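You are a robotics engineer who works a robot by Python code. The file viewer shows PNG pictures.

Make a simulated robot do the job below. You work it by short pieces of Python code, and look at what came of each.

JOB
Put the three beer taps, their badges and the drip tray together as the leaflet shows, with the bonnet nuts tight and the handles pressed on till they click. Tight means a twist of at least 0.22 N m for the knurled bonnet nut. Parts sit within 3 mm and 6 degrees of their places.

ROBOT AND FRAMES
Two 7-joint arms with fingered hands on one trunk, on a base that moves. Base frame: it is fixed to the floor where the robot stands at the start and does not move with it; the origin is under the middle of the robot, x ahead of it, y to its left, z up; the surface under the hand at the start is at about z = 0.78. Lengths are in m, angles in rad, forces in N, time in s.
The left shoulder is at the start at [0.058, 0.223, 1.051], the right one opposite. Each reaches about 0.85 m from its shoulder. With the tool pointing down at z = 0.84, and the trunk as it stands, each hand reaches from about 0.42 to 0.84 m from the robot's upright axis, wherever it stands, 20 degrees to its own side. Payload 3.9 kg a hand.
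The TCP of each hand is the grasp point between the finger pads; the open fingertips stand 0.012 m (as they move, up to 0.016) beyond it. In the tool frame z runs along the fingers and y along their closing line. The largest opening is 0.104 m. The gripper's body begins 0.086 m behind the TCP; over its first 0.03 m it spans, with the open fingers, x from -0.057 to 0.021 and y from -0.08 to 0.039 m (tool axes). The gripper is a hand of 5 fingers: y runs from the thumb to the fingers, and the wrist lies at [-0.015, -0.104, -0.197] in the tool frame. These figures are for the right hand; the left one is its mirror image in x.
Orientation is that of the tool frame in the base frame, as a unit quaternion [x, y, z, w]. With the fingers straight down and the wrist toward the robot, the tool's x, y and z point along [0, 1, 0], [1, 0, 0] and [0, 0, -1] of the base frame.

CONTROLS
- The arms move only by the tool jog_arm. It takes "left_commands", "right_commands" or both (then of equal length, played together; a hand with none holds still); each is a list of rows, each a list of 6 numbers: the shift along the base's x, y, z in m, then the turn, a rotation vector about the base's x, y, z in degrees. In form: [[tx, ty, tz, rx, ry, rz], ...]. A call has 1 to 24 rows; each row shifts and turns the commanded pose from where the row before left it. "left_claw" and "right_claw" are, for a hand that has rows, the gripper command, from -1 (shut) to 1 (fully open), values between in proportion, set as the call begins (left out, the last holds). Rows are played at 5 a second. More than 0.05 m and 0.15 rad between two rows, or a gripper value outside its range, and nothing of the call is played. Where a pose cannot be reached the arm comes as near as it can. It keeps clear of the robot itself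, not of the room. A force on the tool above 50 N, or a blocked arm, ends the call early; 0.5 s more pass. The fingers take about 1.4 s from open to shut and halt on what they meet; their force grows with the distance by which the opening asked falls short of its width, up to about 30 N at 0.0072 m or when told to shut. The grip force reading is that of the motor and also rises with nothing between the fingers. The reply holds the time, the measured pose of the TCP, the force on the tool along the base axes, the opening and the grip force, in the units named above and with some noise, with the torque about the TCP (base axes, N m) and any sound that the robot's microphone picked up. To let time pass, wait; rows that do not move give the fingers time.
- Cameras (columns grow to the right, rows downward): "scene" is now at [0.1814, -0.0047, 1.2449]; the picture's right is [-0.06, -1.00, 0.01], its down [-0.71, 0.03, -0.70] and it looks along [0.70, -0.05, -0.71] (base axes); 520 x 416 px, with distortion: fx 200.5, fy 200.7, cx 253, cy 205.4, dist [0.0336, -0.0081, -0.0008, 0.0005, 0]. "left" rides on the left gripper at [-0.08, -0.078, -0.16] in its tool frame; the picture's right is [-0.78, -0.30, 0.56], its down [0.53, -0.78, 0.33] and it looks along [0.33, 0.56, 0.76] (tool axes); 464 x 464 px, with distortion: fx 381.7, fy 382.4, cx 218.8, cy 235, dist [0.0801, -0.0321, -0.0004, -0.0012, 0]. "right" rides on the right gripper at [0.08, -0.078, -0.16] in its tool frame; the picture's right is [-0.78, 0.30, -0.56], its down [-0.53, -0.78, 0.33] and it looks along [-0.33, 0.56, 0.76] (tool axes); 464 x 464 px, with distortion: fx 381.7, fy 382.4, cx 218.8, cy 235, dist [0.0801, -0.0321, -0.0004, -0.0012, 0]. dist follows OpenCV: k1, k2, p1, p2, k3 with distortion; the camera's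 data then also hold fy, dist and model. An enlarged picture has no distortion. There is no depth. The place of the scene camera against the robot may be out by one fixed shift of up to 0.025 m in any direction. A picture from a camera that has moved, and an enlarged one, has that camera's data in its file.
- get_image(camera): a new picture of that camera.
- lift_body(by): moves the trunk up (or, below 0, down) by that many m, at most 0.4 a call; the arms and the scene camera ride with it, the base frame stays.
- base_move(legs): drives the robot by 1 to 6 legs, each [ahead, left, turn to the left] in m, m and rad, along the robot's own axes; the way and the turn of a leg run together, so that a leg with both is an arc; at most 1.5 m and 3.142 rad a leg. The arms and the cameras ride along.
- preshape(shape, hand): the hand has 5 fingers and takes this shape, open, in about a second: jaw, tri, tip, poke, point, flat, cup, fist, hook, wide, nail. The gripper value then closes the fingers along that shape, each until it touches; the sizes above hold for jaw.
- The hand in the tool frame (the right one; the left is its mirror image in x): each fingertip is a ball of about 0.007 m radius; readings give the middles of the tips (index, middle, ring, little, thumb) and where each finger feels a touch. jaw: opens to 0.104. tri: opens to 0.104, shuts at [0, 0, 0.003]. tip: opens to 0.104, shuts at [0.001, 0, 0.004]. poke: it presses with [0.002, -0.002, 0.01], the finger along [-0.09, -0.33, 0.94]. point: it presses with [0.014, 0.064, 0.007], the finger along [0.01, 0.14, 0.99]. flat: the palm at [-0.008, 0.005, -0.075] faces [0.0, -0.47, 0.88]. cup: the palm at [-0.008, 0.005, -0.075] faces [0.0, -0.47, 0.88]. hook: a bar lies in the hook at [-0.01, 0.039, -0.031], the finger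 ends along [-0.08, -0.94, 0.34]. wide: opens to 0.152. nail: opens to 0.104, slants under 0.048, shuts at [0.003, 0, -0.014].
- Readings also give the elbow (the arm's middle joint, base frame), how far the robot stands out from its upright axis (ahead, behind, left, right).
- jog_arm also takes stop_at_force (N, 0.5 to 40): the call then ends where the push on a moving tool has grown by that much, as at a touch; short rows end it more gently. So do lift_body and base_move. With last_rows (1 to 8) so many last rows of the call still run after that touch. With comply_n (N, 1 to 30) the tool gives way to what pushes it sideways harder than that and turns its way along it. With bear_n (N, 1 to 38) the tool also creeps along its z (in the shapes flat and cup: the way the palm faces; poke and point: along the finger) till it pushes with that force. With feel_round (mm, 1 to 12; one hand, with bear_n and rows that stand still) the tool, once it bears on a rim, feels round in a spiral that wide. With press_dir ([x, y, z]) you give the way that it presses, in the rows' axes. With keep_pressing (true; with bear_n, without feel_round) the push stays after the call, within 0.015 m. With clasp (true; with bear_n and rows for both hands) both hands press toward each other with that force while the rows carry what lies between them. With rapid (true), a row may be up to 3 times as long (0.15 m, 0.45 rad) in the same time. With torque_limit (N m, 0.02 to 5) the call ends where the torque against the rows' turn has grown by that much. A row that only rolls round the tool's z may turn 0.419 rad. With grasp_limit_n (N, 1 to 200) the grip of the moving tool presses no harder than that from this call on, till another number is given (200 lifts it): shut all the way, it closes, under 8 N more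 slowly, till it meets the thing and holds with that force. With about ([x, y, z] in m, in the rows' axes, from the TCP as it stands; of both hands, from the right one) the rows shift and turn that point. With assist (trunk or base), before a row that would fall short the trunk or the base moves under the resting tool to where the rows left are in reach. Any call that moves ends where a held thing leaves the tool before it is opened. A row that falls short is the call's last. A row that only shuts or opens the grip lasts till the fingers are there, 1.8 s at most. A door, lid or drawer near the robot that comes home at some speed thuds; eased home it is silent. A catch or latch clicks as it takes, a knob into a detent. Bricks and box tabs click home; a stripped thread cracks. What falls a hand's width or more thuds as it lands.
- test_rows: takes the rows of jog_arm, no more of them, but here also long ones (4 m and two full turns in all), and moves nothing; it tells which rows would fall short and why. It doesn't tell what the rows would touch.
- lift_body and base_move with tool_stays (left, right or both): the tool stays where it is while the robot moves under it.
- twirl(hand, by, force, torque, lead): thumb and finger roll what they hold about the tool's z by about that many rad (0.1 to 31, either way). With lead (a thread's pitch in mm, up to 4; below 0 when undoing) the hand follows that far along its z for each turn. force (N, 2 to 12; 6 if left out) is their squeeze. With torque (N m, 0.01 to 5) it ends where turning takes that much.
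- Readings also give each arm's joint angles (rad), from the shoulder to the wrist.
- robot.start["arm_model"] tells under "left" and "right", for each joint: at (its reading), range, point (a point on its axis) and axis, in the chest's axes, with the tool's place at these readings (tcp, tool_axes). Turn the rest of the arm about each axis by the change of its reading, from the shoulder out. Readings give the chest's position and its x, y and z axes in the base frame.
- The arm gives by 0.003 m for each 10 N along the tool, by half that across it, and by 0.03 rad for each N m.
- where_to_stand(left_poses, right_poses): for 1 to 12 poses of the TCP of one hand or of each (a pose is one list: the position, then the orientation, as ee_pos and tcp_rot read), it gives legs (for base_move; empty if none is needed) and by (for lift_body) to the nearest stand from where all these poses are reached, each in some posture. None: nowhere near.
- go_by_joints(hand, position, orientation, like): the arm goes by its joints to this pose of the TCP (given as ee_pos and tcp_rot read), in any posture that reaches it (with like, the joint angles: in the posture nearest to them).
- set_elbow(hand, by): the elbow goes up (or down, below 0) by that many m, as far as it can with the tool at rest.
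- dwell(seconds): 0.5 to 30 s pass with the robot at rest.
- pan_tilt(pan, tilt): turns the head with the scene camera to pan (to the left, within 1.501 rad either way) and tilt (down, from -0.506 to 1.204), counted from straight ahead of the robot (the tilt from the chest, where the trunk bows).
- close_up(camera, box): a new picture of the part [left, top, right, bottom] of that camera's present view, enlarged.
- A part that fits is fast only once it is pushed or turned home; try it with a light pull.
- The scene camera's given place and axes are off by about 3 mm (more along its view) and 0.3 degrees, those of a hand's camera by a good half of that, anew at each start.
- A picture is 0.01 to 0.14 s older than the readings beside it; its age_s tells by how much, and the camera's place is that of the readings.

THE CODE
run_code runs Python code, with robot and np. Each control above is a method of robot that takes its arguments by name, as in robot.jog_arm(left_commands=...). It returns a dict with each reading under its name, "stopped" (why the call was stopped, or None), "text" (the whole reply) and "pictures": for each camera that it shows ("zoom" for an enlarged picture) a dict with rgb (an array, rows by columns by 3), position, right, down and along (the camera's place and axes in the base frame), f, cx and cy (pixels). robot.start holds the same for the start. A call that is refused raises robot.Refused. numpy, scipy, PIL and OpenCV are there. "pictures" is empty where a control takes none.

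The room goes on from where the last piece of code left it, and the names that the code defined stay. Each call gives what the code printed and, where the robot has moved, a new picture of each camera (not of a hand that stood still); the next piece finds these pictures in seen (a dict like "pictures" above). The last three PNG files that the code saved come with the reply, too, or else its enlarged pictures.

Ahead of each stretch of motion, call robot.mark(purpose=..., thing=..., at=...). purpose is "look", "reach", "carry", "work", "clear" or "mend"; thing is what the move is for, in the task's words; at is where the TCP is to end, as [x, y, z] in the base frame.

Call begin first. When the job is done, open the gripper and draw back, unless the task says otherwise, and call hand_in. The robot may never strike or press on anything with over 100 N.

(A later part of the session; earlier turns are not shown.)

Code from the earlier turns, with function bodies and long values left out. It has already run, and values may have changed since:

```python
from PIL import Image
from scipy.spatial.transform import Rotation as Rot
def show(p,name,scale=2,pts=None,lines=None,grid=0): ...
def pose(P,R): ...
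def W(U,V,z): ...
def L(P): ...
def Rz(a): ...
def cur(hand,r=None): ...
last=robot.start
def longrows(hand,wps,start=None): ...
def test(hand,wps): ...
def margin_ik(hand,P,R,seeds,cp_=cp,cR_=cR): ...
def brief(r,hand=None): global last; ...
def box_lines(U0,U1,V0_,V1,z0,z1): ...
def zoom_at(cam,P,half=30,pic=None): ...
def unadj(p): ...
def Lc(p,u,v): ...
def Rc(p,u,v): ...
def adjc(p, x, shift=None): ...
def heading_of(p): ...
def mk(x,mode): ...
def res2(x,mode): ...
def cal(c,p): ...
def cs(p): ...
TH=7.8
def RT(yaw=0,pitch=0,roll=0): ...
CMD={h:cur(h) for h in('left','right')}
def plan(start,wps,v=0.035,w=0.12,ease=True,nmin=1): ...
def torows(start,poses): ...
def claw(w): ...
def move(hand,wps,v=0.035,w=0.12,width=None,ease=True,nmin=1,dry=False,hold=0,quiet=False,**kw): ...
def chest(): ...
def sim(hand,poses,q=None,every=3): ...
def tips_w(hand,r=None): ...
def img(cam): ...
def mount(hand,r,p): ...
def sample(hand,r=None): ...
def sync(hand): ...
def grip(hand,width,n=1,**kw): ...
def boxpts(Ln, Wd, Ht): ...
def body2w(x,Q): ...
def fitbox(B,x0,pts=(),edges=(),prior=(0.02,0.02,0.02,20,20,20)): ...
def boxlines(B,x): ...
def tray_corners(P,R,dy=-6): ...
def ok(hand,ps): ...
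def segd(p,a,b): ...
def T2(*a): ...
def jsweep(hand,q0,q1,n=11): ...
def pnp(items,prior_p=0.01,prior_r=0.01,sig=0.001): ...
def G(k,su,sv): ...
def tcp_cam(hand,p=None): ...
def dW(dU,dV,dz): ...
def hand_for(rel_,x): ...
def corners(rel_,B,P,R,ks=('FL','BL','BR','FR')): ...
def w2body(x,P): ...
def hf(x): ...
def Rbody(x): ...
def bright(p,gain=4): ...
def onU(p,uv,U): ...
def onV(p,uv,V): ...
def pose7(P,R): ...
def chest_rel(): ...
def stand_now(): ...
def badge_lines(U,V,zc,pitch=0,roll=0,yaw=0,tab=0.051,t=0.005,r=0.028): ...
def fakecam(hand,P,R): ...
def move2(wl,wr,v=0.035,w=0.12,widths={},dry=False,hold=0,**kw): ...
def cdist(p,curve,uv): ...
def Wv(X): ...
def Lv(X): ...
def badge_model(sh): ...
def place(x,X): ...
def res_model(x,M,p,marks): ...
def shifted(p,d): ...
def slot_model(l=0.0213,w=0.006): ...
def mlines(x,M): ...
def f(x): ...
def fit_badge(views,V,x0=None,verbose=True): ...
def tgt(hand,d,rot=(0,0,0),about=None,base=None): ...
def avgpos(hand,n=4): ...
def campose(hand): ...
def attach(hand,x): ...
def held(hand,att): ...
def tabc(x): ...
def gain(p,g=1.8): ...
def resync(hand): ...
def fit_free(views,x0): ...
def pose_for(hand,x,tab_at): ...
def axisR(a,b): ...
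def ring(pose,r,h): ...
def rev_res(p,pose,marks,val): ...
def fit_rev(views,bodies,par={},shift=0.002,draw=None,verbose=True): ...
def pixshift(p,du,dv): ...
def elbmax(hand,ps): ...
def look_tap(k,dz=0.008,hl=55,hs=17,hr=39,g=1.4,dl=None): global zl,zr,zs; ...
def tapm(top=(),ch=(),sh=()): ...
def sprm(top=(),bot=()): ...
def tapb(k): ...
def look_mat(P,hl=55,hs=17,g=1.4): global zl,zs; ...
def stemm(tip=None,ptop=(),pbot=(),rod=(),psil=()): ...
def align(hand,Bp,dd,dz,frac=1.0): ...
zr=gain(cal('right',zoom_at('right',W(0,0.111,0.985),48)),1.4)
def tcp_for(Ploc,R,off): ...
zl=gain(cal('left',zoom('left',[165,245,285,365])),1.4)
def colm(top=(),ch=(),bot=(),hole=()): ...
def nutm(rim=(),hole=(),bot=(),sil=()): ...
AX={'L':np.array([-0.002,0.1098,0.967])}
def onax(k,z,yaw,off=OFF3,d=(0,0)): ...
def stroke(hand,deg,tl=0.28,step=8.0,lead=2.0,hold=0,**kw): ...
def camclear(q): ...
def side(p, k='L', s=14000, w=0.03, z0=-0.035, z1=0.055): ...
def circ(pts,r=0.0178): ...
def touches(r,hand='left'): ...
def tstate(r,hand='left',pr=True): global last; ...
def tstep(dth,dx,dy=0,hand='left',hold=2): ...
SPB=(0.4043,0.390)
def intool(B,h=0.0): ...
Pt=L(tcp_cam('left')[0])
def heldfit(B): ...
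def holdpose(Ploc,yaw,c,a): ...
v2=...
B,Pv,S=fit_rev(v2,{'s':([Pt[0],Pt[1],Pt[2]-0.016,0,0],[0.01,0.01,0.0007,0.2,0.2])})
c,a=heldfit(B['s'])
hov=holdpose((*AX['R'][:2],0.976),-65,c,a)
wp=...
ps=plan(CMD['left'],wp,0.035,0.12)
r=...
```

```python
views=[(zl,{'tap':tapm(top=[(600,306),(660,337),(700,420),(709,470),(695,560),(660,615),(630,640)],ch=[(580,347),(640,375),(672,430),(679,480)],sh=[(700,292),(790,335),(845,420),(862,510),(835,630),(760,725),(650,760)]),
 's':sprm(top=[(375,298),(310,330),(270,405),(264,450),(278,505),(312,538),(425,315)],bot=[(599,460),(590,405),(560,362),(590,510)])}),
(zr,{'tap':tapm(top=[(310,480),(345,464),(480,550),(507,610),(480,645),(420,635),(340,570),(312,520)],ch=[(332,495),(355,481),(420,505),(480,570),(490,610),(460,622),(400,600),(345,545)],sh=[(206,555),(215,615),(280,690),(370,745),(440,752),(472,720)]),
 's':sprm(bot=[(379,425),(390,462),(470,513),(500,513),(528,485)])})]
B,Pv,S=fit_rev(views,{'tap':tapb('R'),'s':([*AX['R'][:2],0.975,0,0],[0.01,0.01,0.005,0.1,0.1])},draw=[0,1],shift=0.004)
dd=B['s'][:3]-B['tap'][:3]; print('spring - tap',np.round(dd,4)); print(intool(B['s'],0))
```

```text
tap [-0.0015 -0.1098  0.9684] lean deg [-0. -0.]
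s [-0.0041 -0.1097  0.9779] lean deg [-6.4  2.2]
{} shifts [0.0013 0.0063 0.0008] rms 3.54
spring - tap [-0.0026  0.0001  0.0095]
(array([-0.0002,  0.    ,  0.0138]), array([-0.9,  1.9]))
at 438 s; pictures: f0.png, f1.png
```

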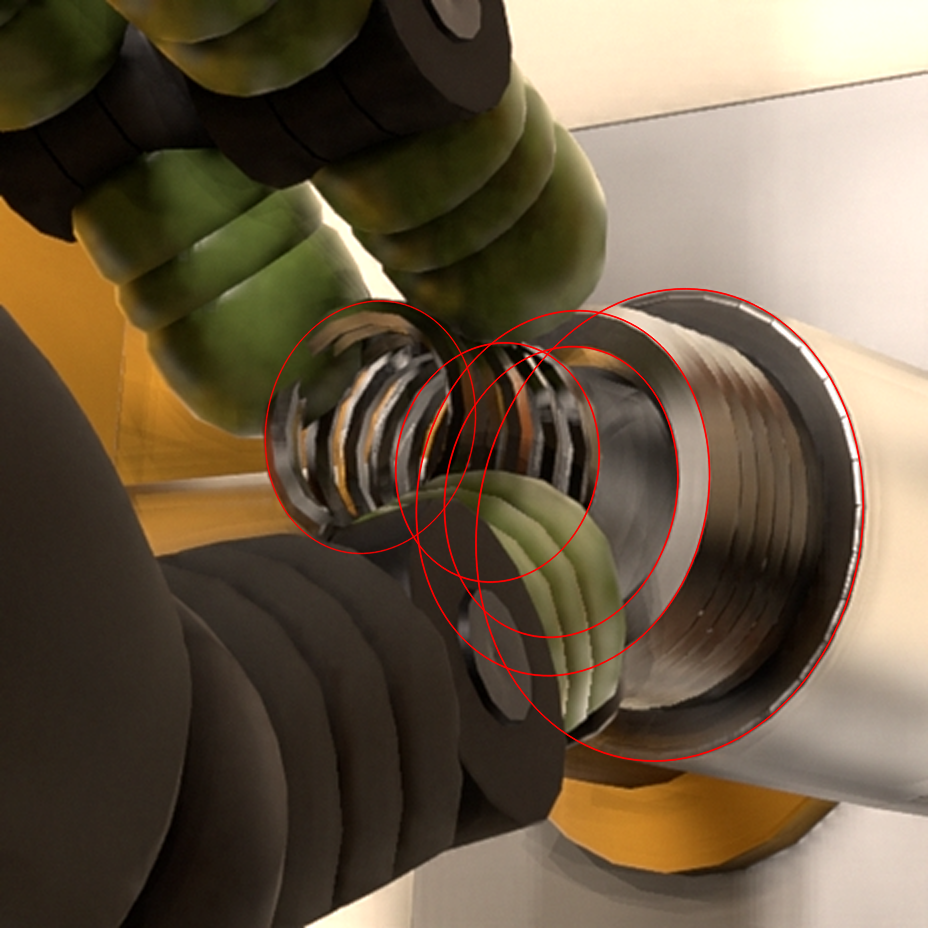

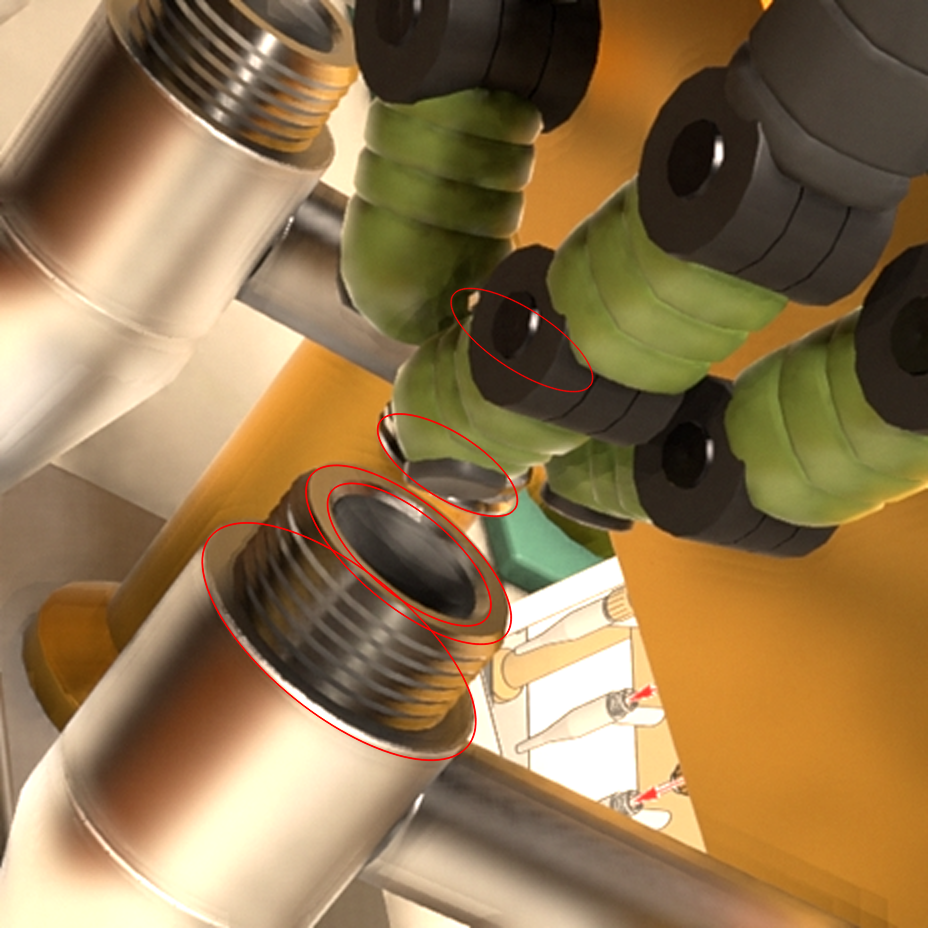

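```python
Ps=W(*B['s'][:2],B['s'][2]+0.003)
zl2=gain(cal('left',zoom_at('left',Ps,39)),1.9); show(zl2,'zl.png',2,grid=50)
zr2=gain(cal('right',zoom_at('right',Ps,25)),1.6); show(zr2,'zr.png',2,grid=50)
Image.fromarray(side(zr,'R',s=28000,w=0.025,z0=-0.02,z1=0.03)).save('cmp.png')
```

```text
at 438 s; pictures: zl.png, zr.png, cmp.png
```

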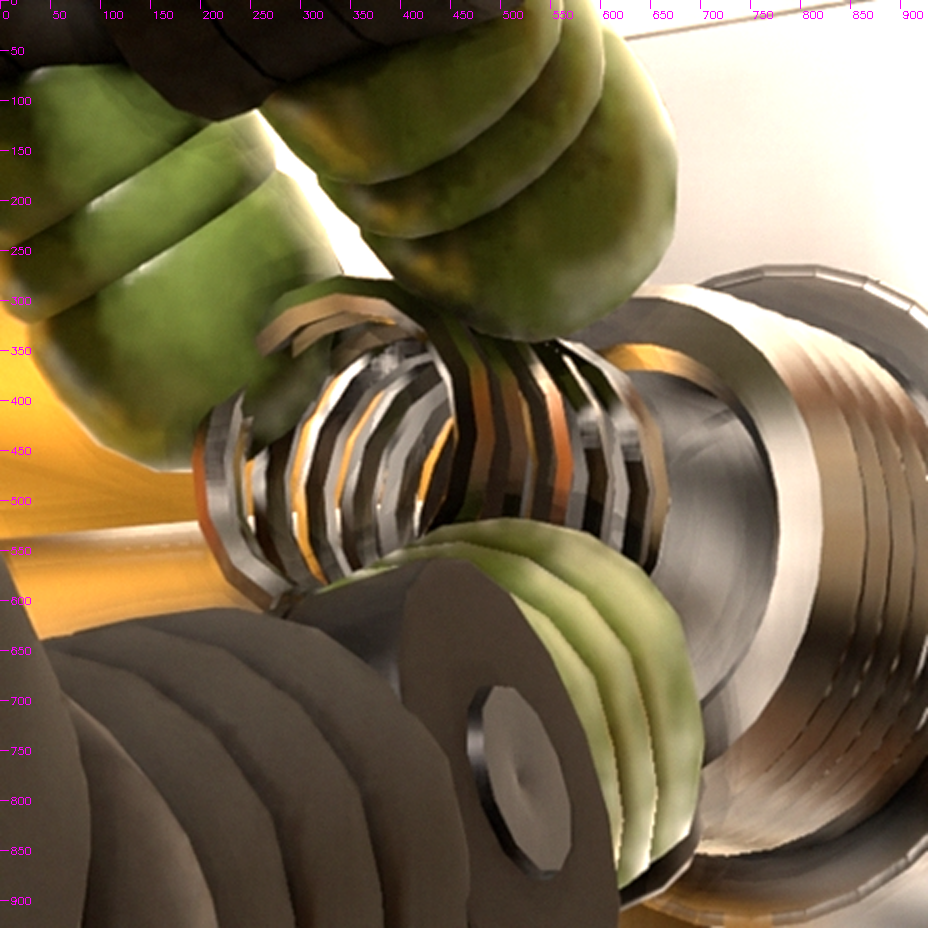

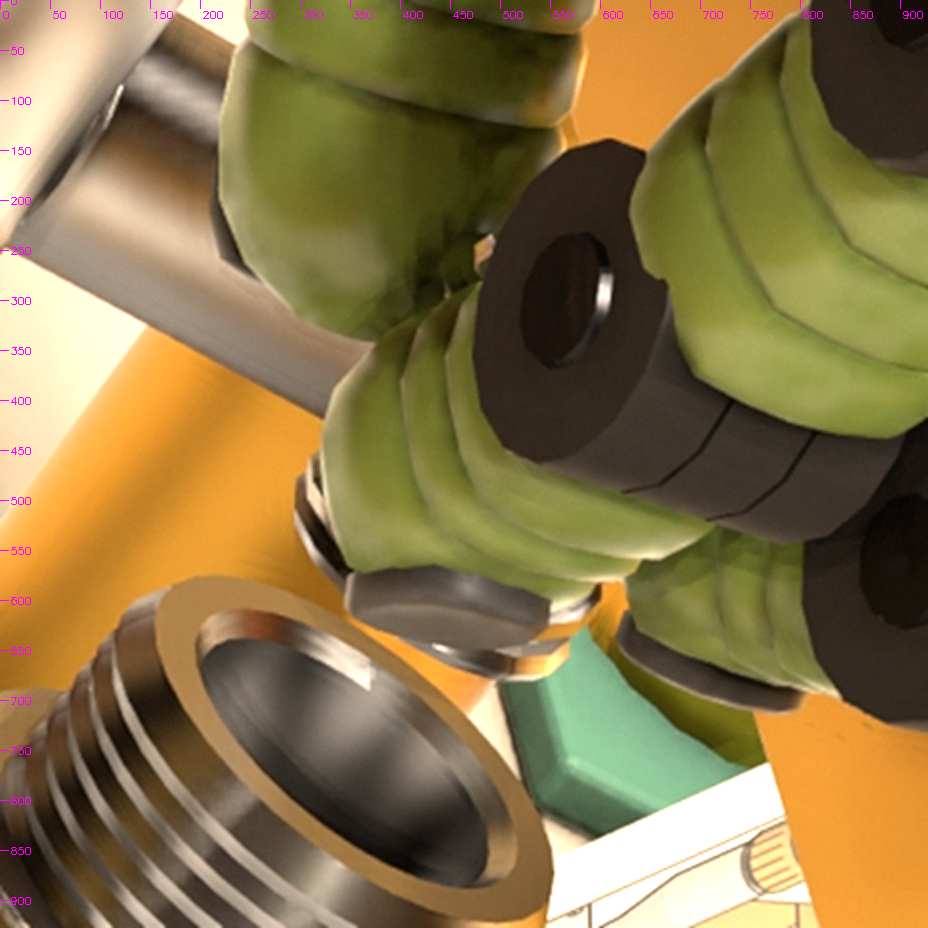

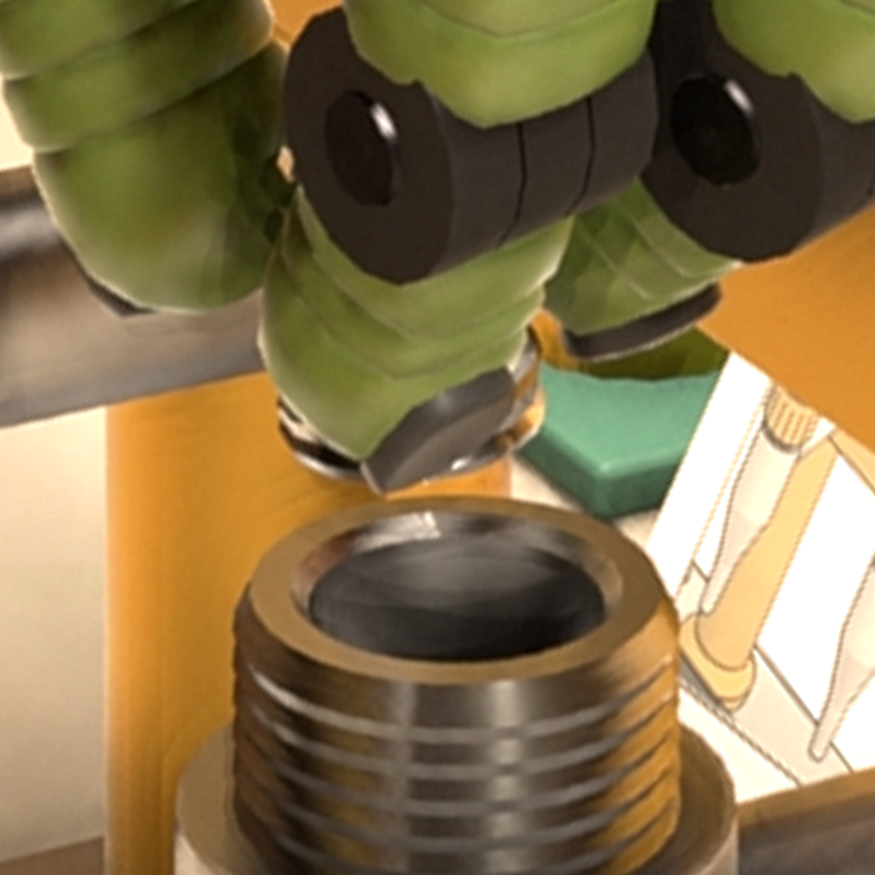

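```python
r=move('left',[tgt('left',(0.0016,0.0,-0.0062),(0,1.5,0),about=(0.0015,0,-0.014))],v=0.004,stop_at_force=2)
look_tap('R',dz=0.006,hl=45,hs=17,hr=45)
Image.fromarray(side(zr,'R',s=28000,w=0.025,z0=-0.02,z1=0.03)).save('zs.png')
```

```text
t=439.7 stop=None
 left UVz=[-0.0031 -0.1105  0.9848] zaxis=[ 0.094 -0.004 -0.996] yaw=-65.1 F=[-0.4 -0.  -0.1] T=[-0.01  0.01 -0.01] w=0.0064 gf=3.0 q=[ 1.66 -0.05 -1.7   1.98  0.93 -1.09  1.07]
  | left_touch: [[-0.004, 0.006, 0.0036], [0.0062, 0.0056, 0.0043], -, -, [0.0021, -0.0065, 0.0039]]
  | left joints allow a turn about the tool's z of: [2.094, -1.222]
  meas-cmd [-0.0016 -0.0011 -0.0008] 0.38
at 440 s; pictures: scene, left, zl.png, zr.png, zs.png
```

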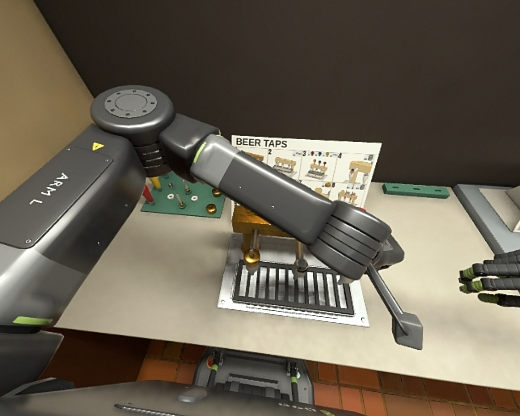

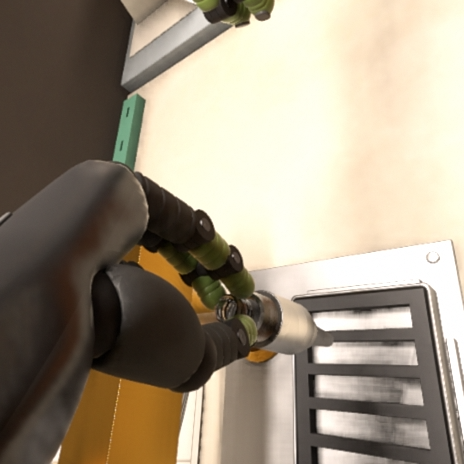

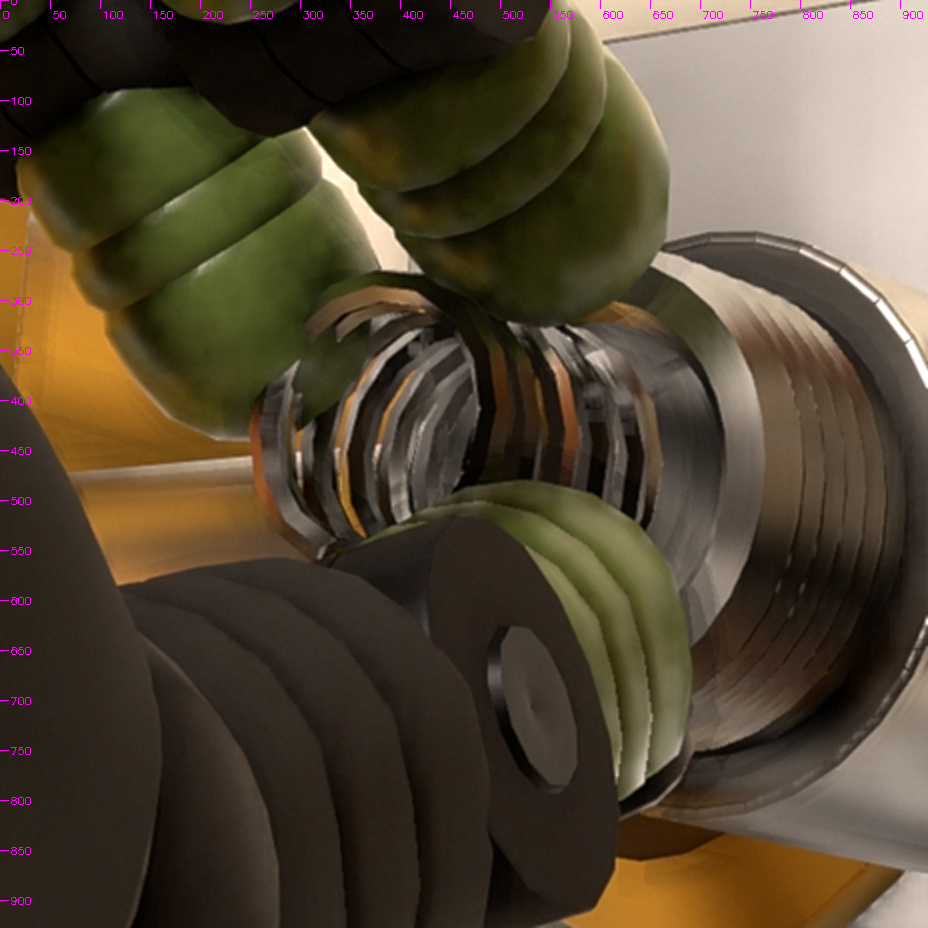

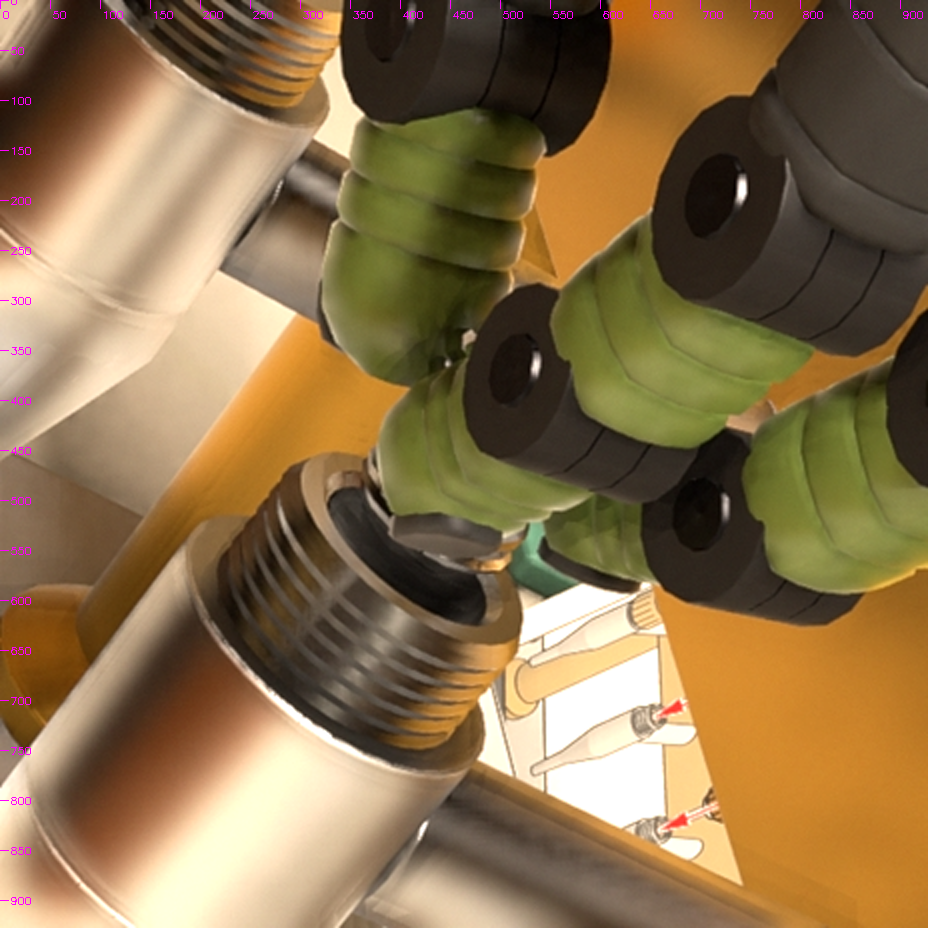

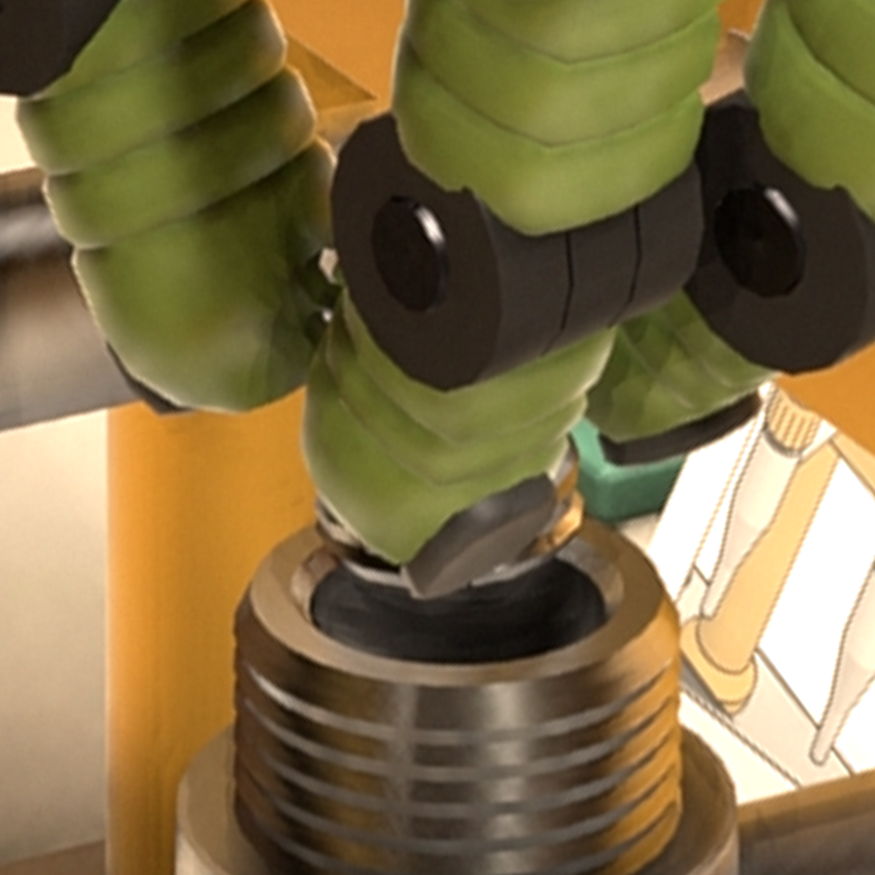

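```python
views=[(zl,{'tap':tapm(top=[(655,264),(705,303),(752,390),(765,460),(752,550),(712,622)],ch=[(615,302),(670,326),(712,390),(725,460),(715,535)],sh=[(730,231),(830,262),(900,330),(925,630),(850,745),(740,812)]),
 's':sprm(top=[(385,270),(320,295),(262,385),(250,450),(268,510),(305,555),(440,285),(490,380)],bot=[(663,465),(657,410),(630,362),(650,520)])}),
(zr,{'tap':tapm(top=[(301,475),(335,452),(523,612),(495,646),(430,632),(335,560),(303,510)],ch=[(326,492),(340,471),(502,605),(475,625),(410,603),(345,545)],sh=[(186,550),(196,615),(270,705),(360,762),(440,773),(484,735)]),
 's':sprm(bot=[(362,472),(372,505),(460,570),(492,572),(522,542)])})]
B,Pv,S=fit_rev(views,{'tap':tapb('R'),'s':([*AX['R'][:2],0.972,0,0],[0.01,0.01,0.005,0.05,0.05])},draw=[0,1],shift=0.01)
dd=B['s'][:3]-B['tap'][:3]; print('spring - tap',np.round(dd,4)); print(intool(B['s'],0))
```

```text
tap [-0.0009 -0.1103  0.9663] lean deg [-0. -0.]
s [-0.0016 -0.1101  0.9695] lean deg [-0.7  0.6]
{} shifts [ 0.001   0.0038 -0.0005] rms 3.84
spring - tap [-0.0007  0.0002  0.0032]
(array([0.0003, 0.0007, 0.016 ]), array([-4.3, -1.6]))
at 440 s; pictures: f0.png, f1.png
```

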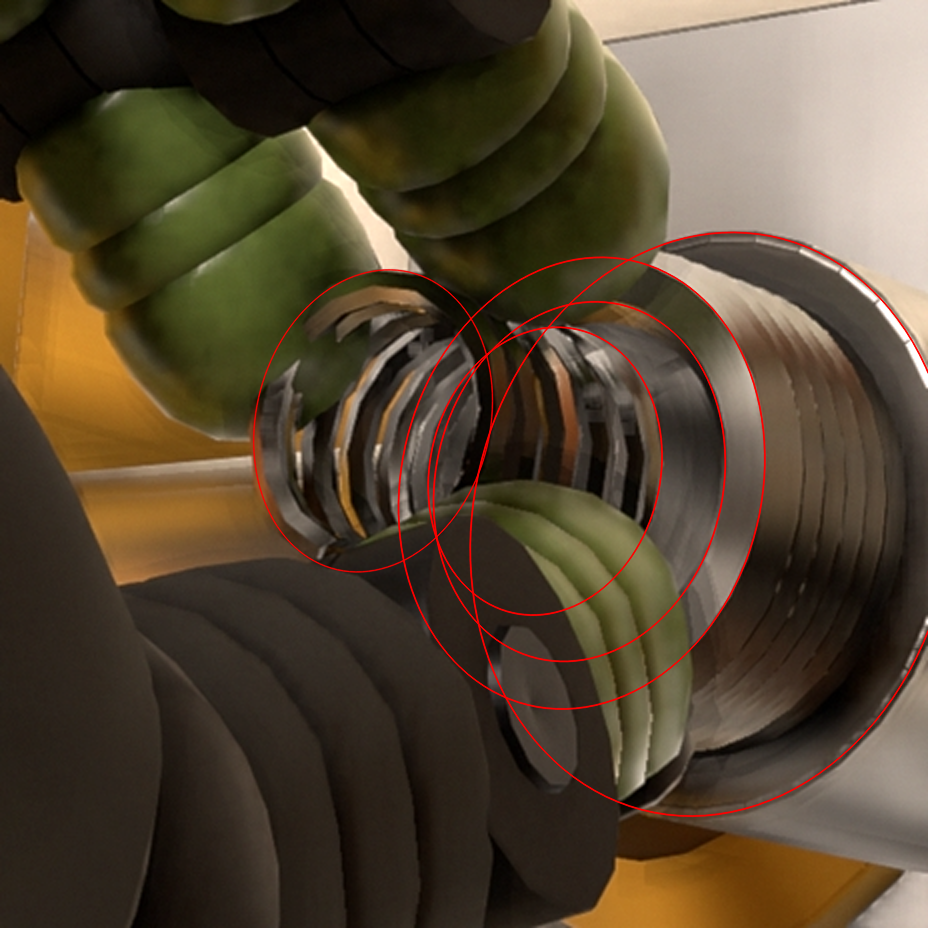

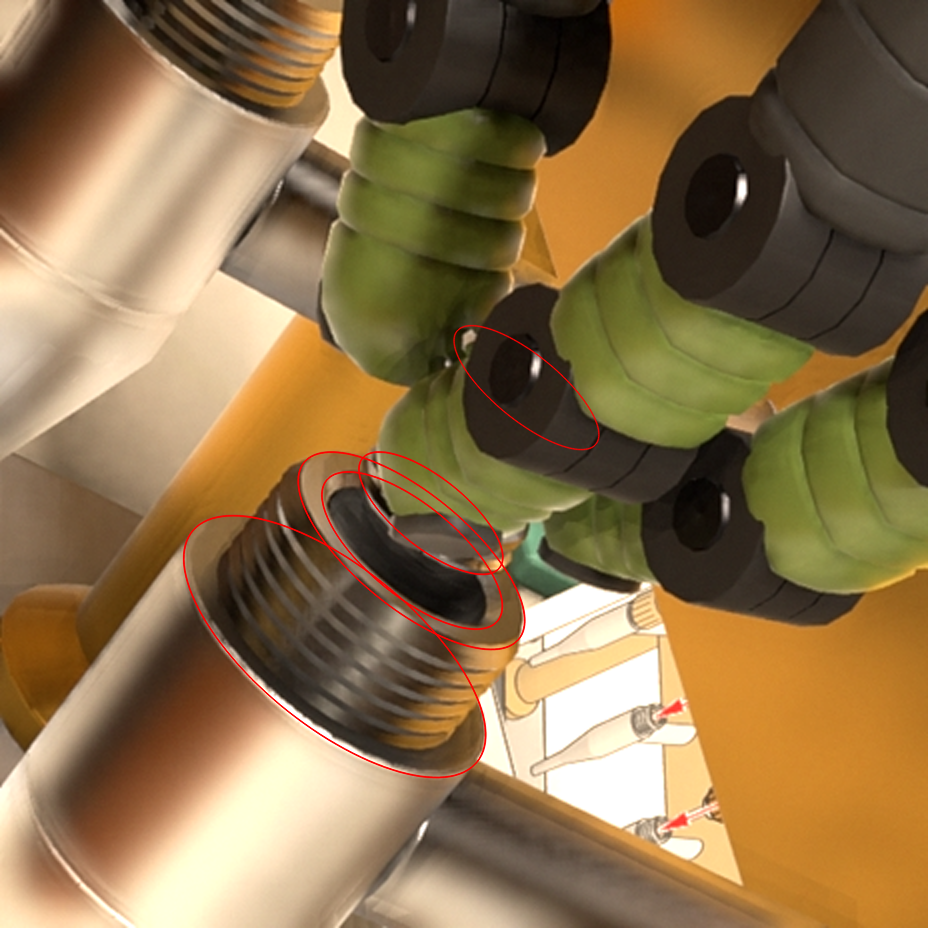

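```python
r=move('left',[tgt('left',(0.0005,-0.0002,-0.0068))],v=0.002,ease=False,stop_at_force=2)
look_tap('R',dz=0.004,hl=45,hs=17,hr=45)
Image.fromarray(side(zr,'R',s=28000,w=0.025,z0=-0.02,z1=0.03)).save('zs.png')
```

```text
t=441.0 stop=None
 left UVz=[-0.0017 -0.1096  0.9786] zaxis=[ 0.094 -0.004 -0.996] yaw=-65.1 F=[-0.1  0.  -0.4] T=[-0.02  0.02  0.02] w=0.0060 gf=3.0 q=[ 1.52 -0.04 -1.62  1.98  0.88 -1.2   0.98]
  | left_touch: [[-0.0039, 0.0062, 0.0044], [0.0072, 0.0059, 0.0036], -, -, [0.0025, -0.0069, 0.0031]]
  | left joints allow a turn about the tool's z of: [2.094, -1.222]
  meas-cmd [-0.0007  0.     -0.0002] 0.38
at 441 s; pictures: scene, left, zl.png, zr.png, zs.png
```

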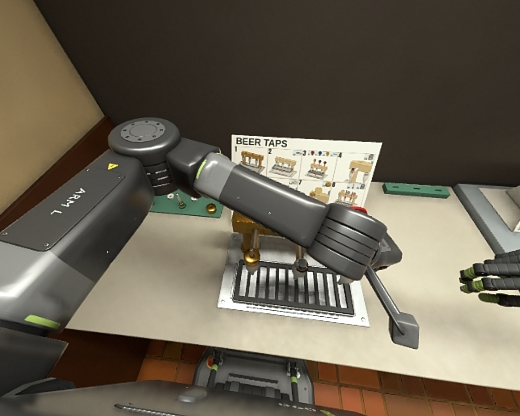

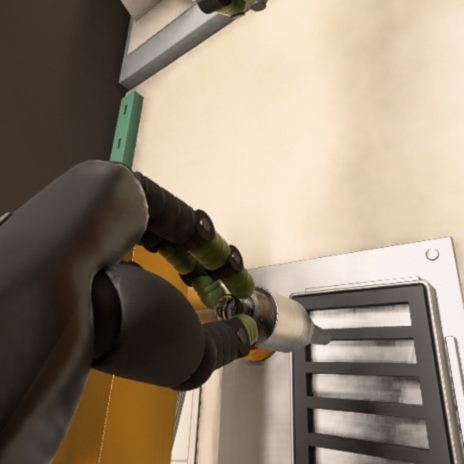

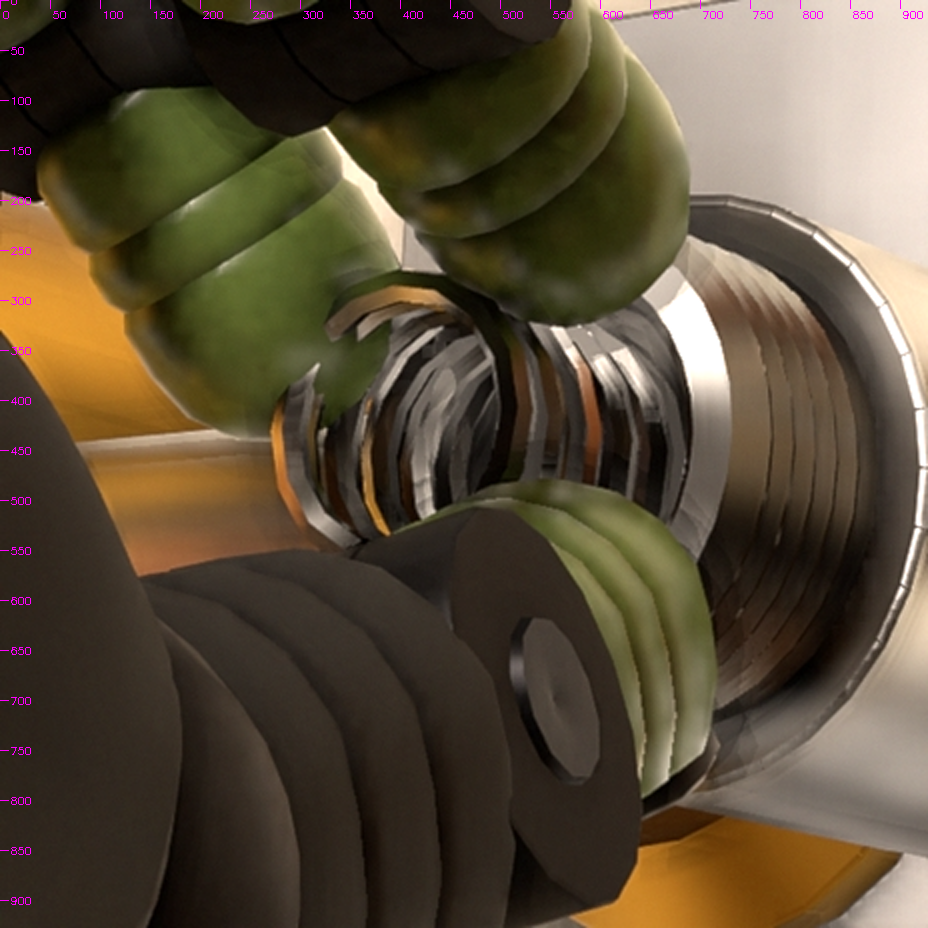

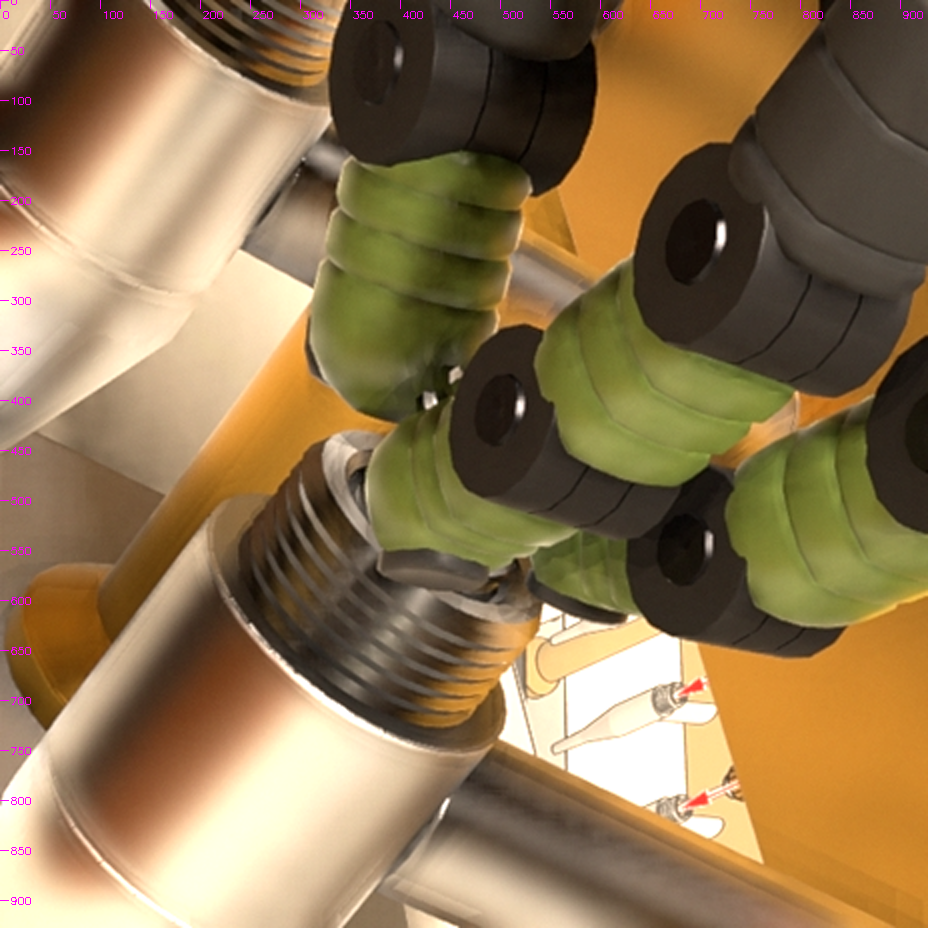

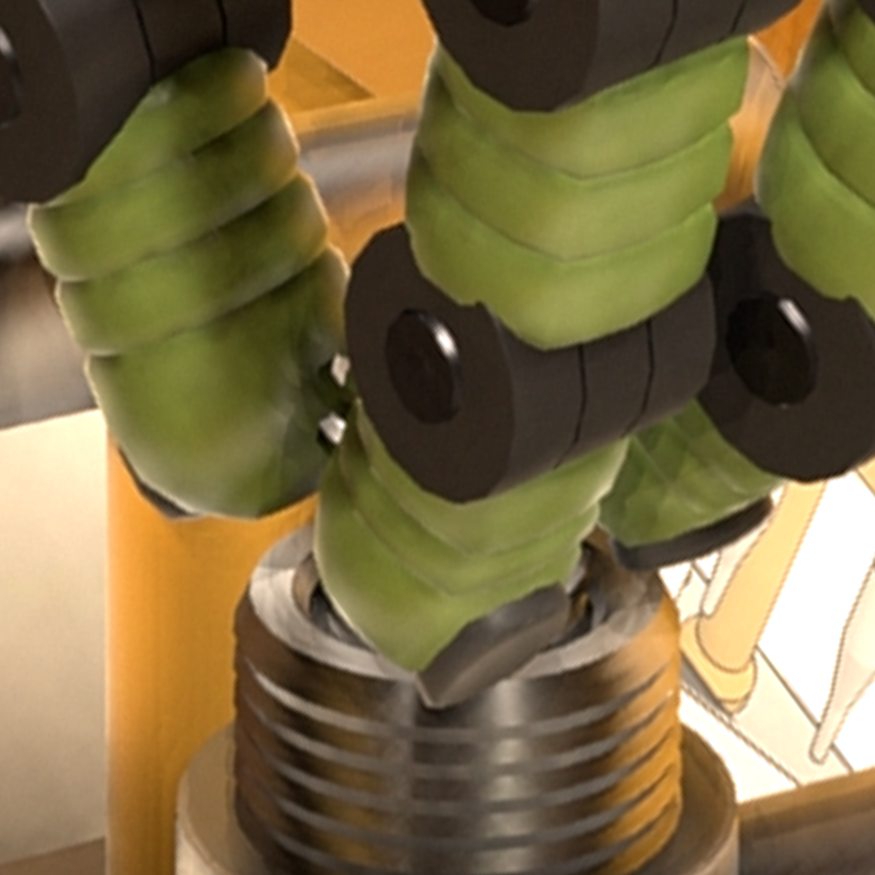

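```python
robot.mark(purpose='clear',thing='spring',at=list(map(float,W(0.005,-0.02,1.045))))
r=grip('left',0.02,n=2)
look_tap('R',dz=0.0,hl=45,hs=17,hr=45)
```

```text
t=442.6 stop=None
 left UVz=[-0.0018 -0.1098  0.9788] zaxis=[ 0.094 -0.004 -0.996] yaw=-65.1 F=[ 0.1 -0.9 -1. ] T=[-0.02  0.    0.02] w=0.0179 gf=0.1 q=[ 1.52 -0.04 -1.62  1.98  0.88 -1.2   0.98]
  | left_mean force: [0.08, -0.21, 0.09]
  | right_mean force: [-0.04, 0.01, -0.07]
  | left joints allow a turn about the tool's z of: [2.094, -1.222]
at 443 s; pictures: scene, left, zl.png, zs.png, zr.png
```

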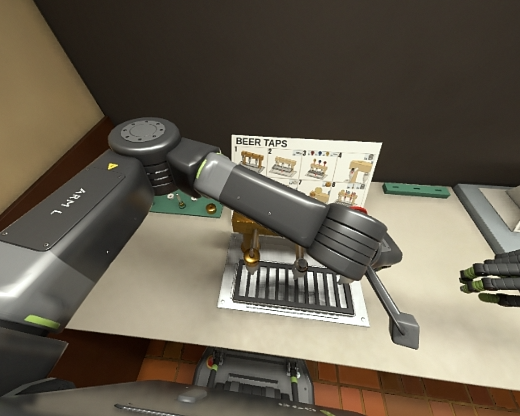

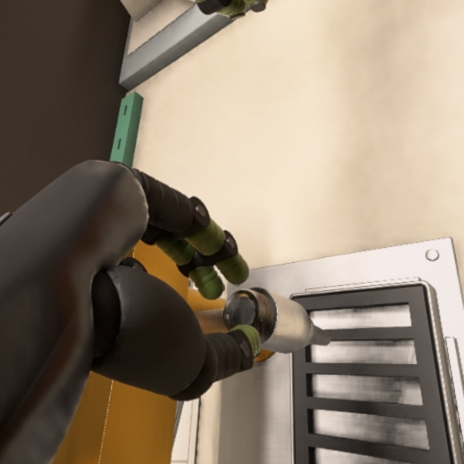

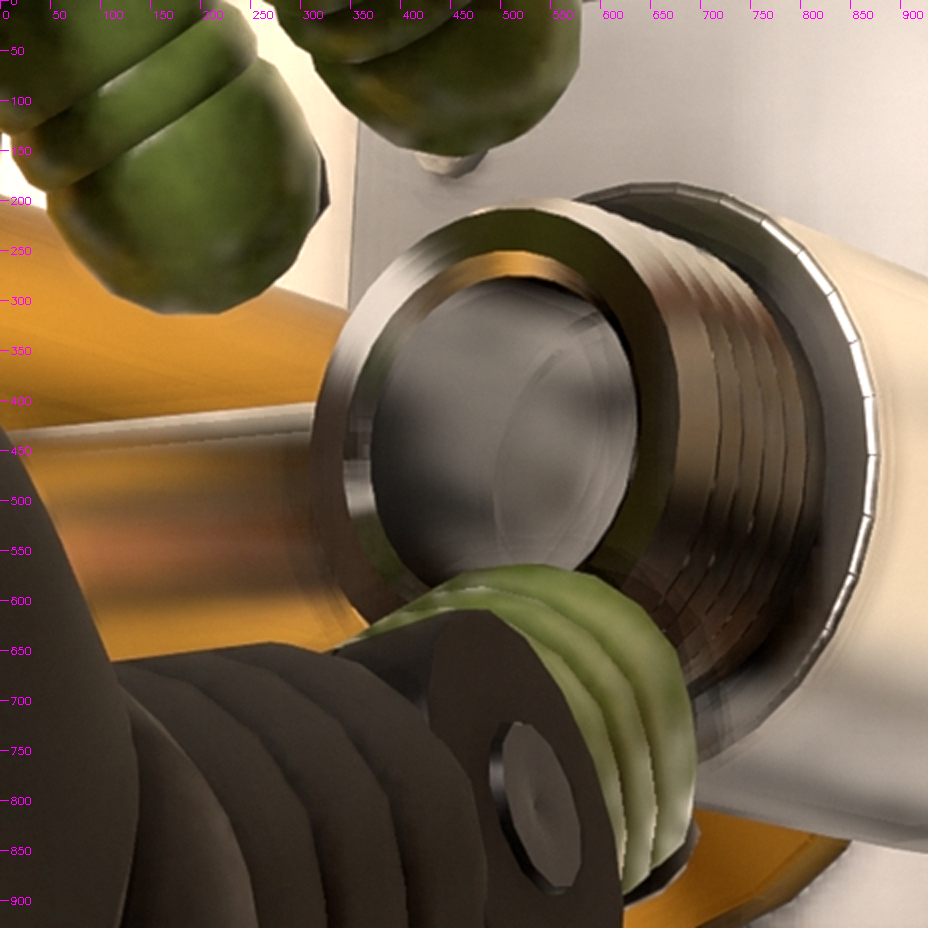

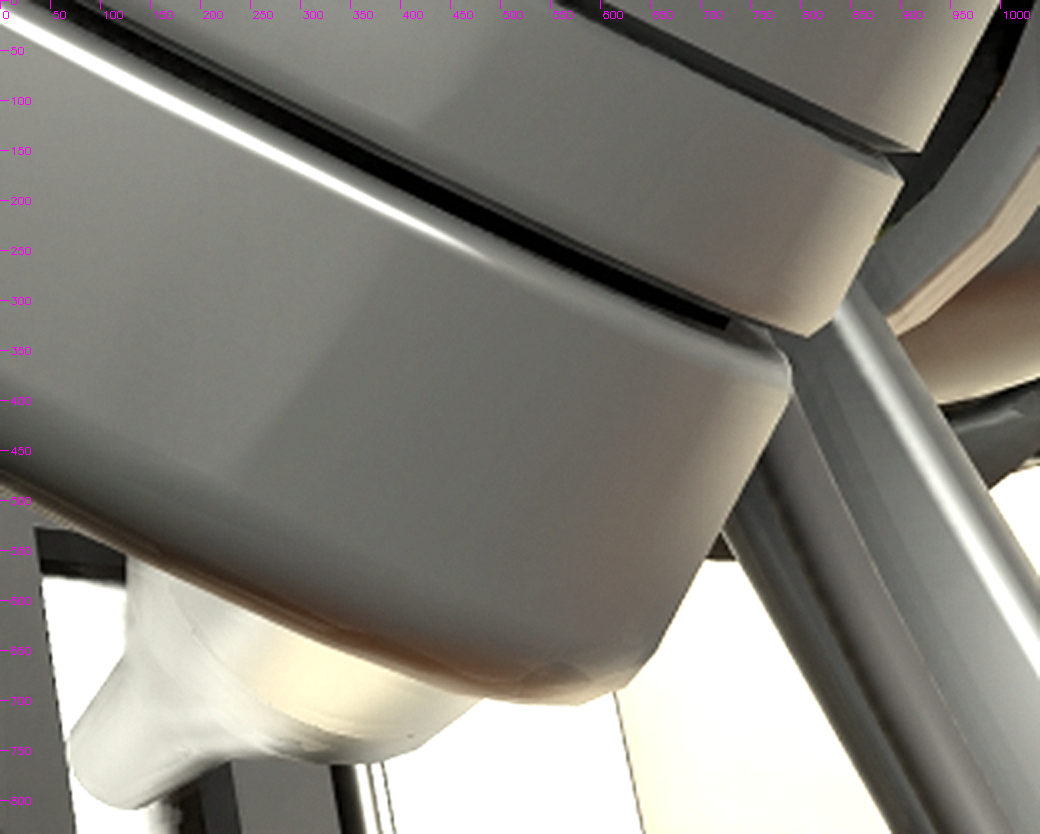

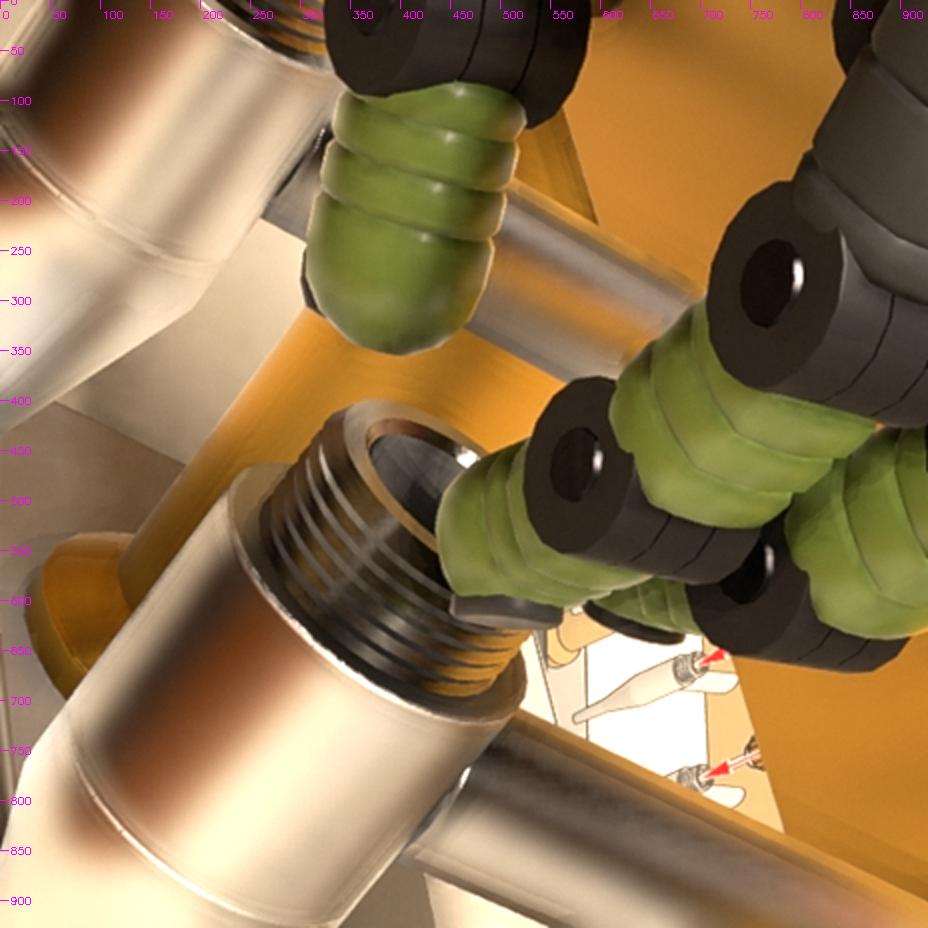

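```python
S2=(0.315,0.4033)
Pc=L(CMD['left'][0])
wp=[(W(Pc[0],Pc[1]+0.002,1.0),CMD['left'][1]),(W(0.005,-0.04,1.035),RT(-65)),(W(0.025,0.09,1.05),RT(-65)),(W(0.07,0.19,1.048),RT(-60)),(W(0.17,0.28,1.01),RT(-50)),(W(0.28,0.375,0.935),RT(-42)),(tcp_for((*S2,0.883),RT(-40),(-0.0003,-0.0015,0)),RT(-40))]
ps=plan(CMD['left'],wp,0.035,0.12); print(len(ps))
if ok('left',ps) and elbmax('left',ps)<0.605:
    robot.mark(purpose='reach',thing='stem',at=list(map(float,W(*S2,0.8535))))
    r=move('left',wp,grasp_limit_n=5)
    brief(robot.preshape(shape='tip',hand='left'),'left')
    look_mat((*S2,0.828),hl=70,hs=24)
```

```text
22
elbow V max 0.585 (worst posture 0.586)
t=447.5 stop=None
 left UVz=[0.3162 0.403  0.8807] zaxis=[ 0.004 -0.005 -1.   ] yaw=-40.2 F=[ 0.1 -0.4  0.5] T=[ 0.01 -0.02 -0.01] w=0.0181 gf=0.1 q=[ 1.24  0.86 -1.36  1.14  1.74 -0.84 -0.58]
  | left joints allow a turn about the tool's z of: [0.698, -2.793]
  meas-cmd [-0.0001  0.0005 -0.0023] 0.4
t=448.4 stop=None
 left UVz=[0.3162 0.4034 0.8806] zaxis=[ 0.006 -0.004 -1.   ] yaw=-40.2 F=[-0.4  0.3 -0.2] T=[ 0.02 -0.   -0.01] w=0.0992 gf=0.0 q=[ 1.24  0.86 -1.36  1.14  1.74 -0.84 -0.58]
at 448 s; pictures: scene, left, zl.png, zs.png
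```

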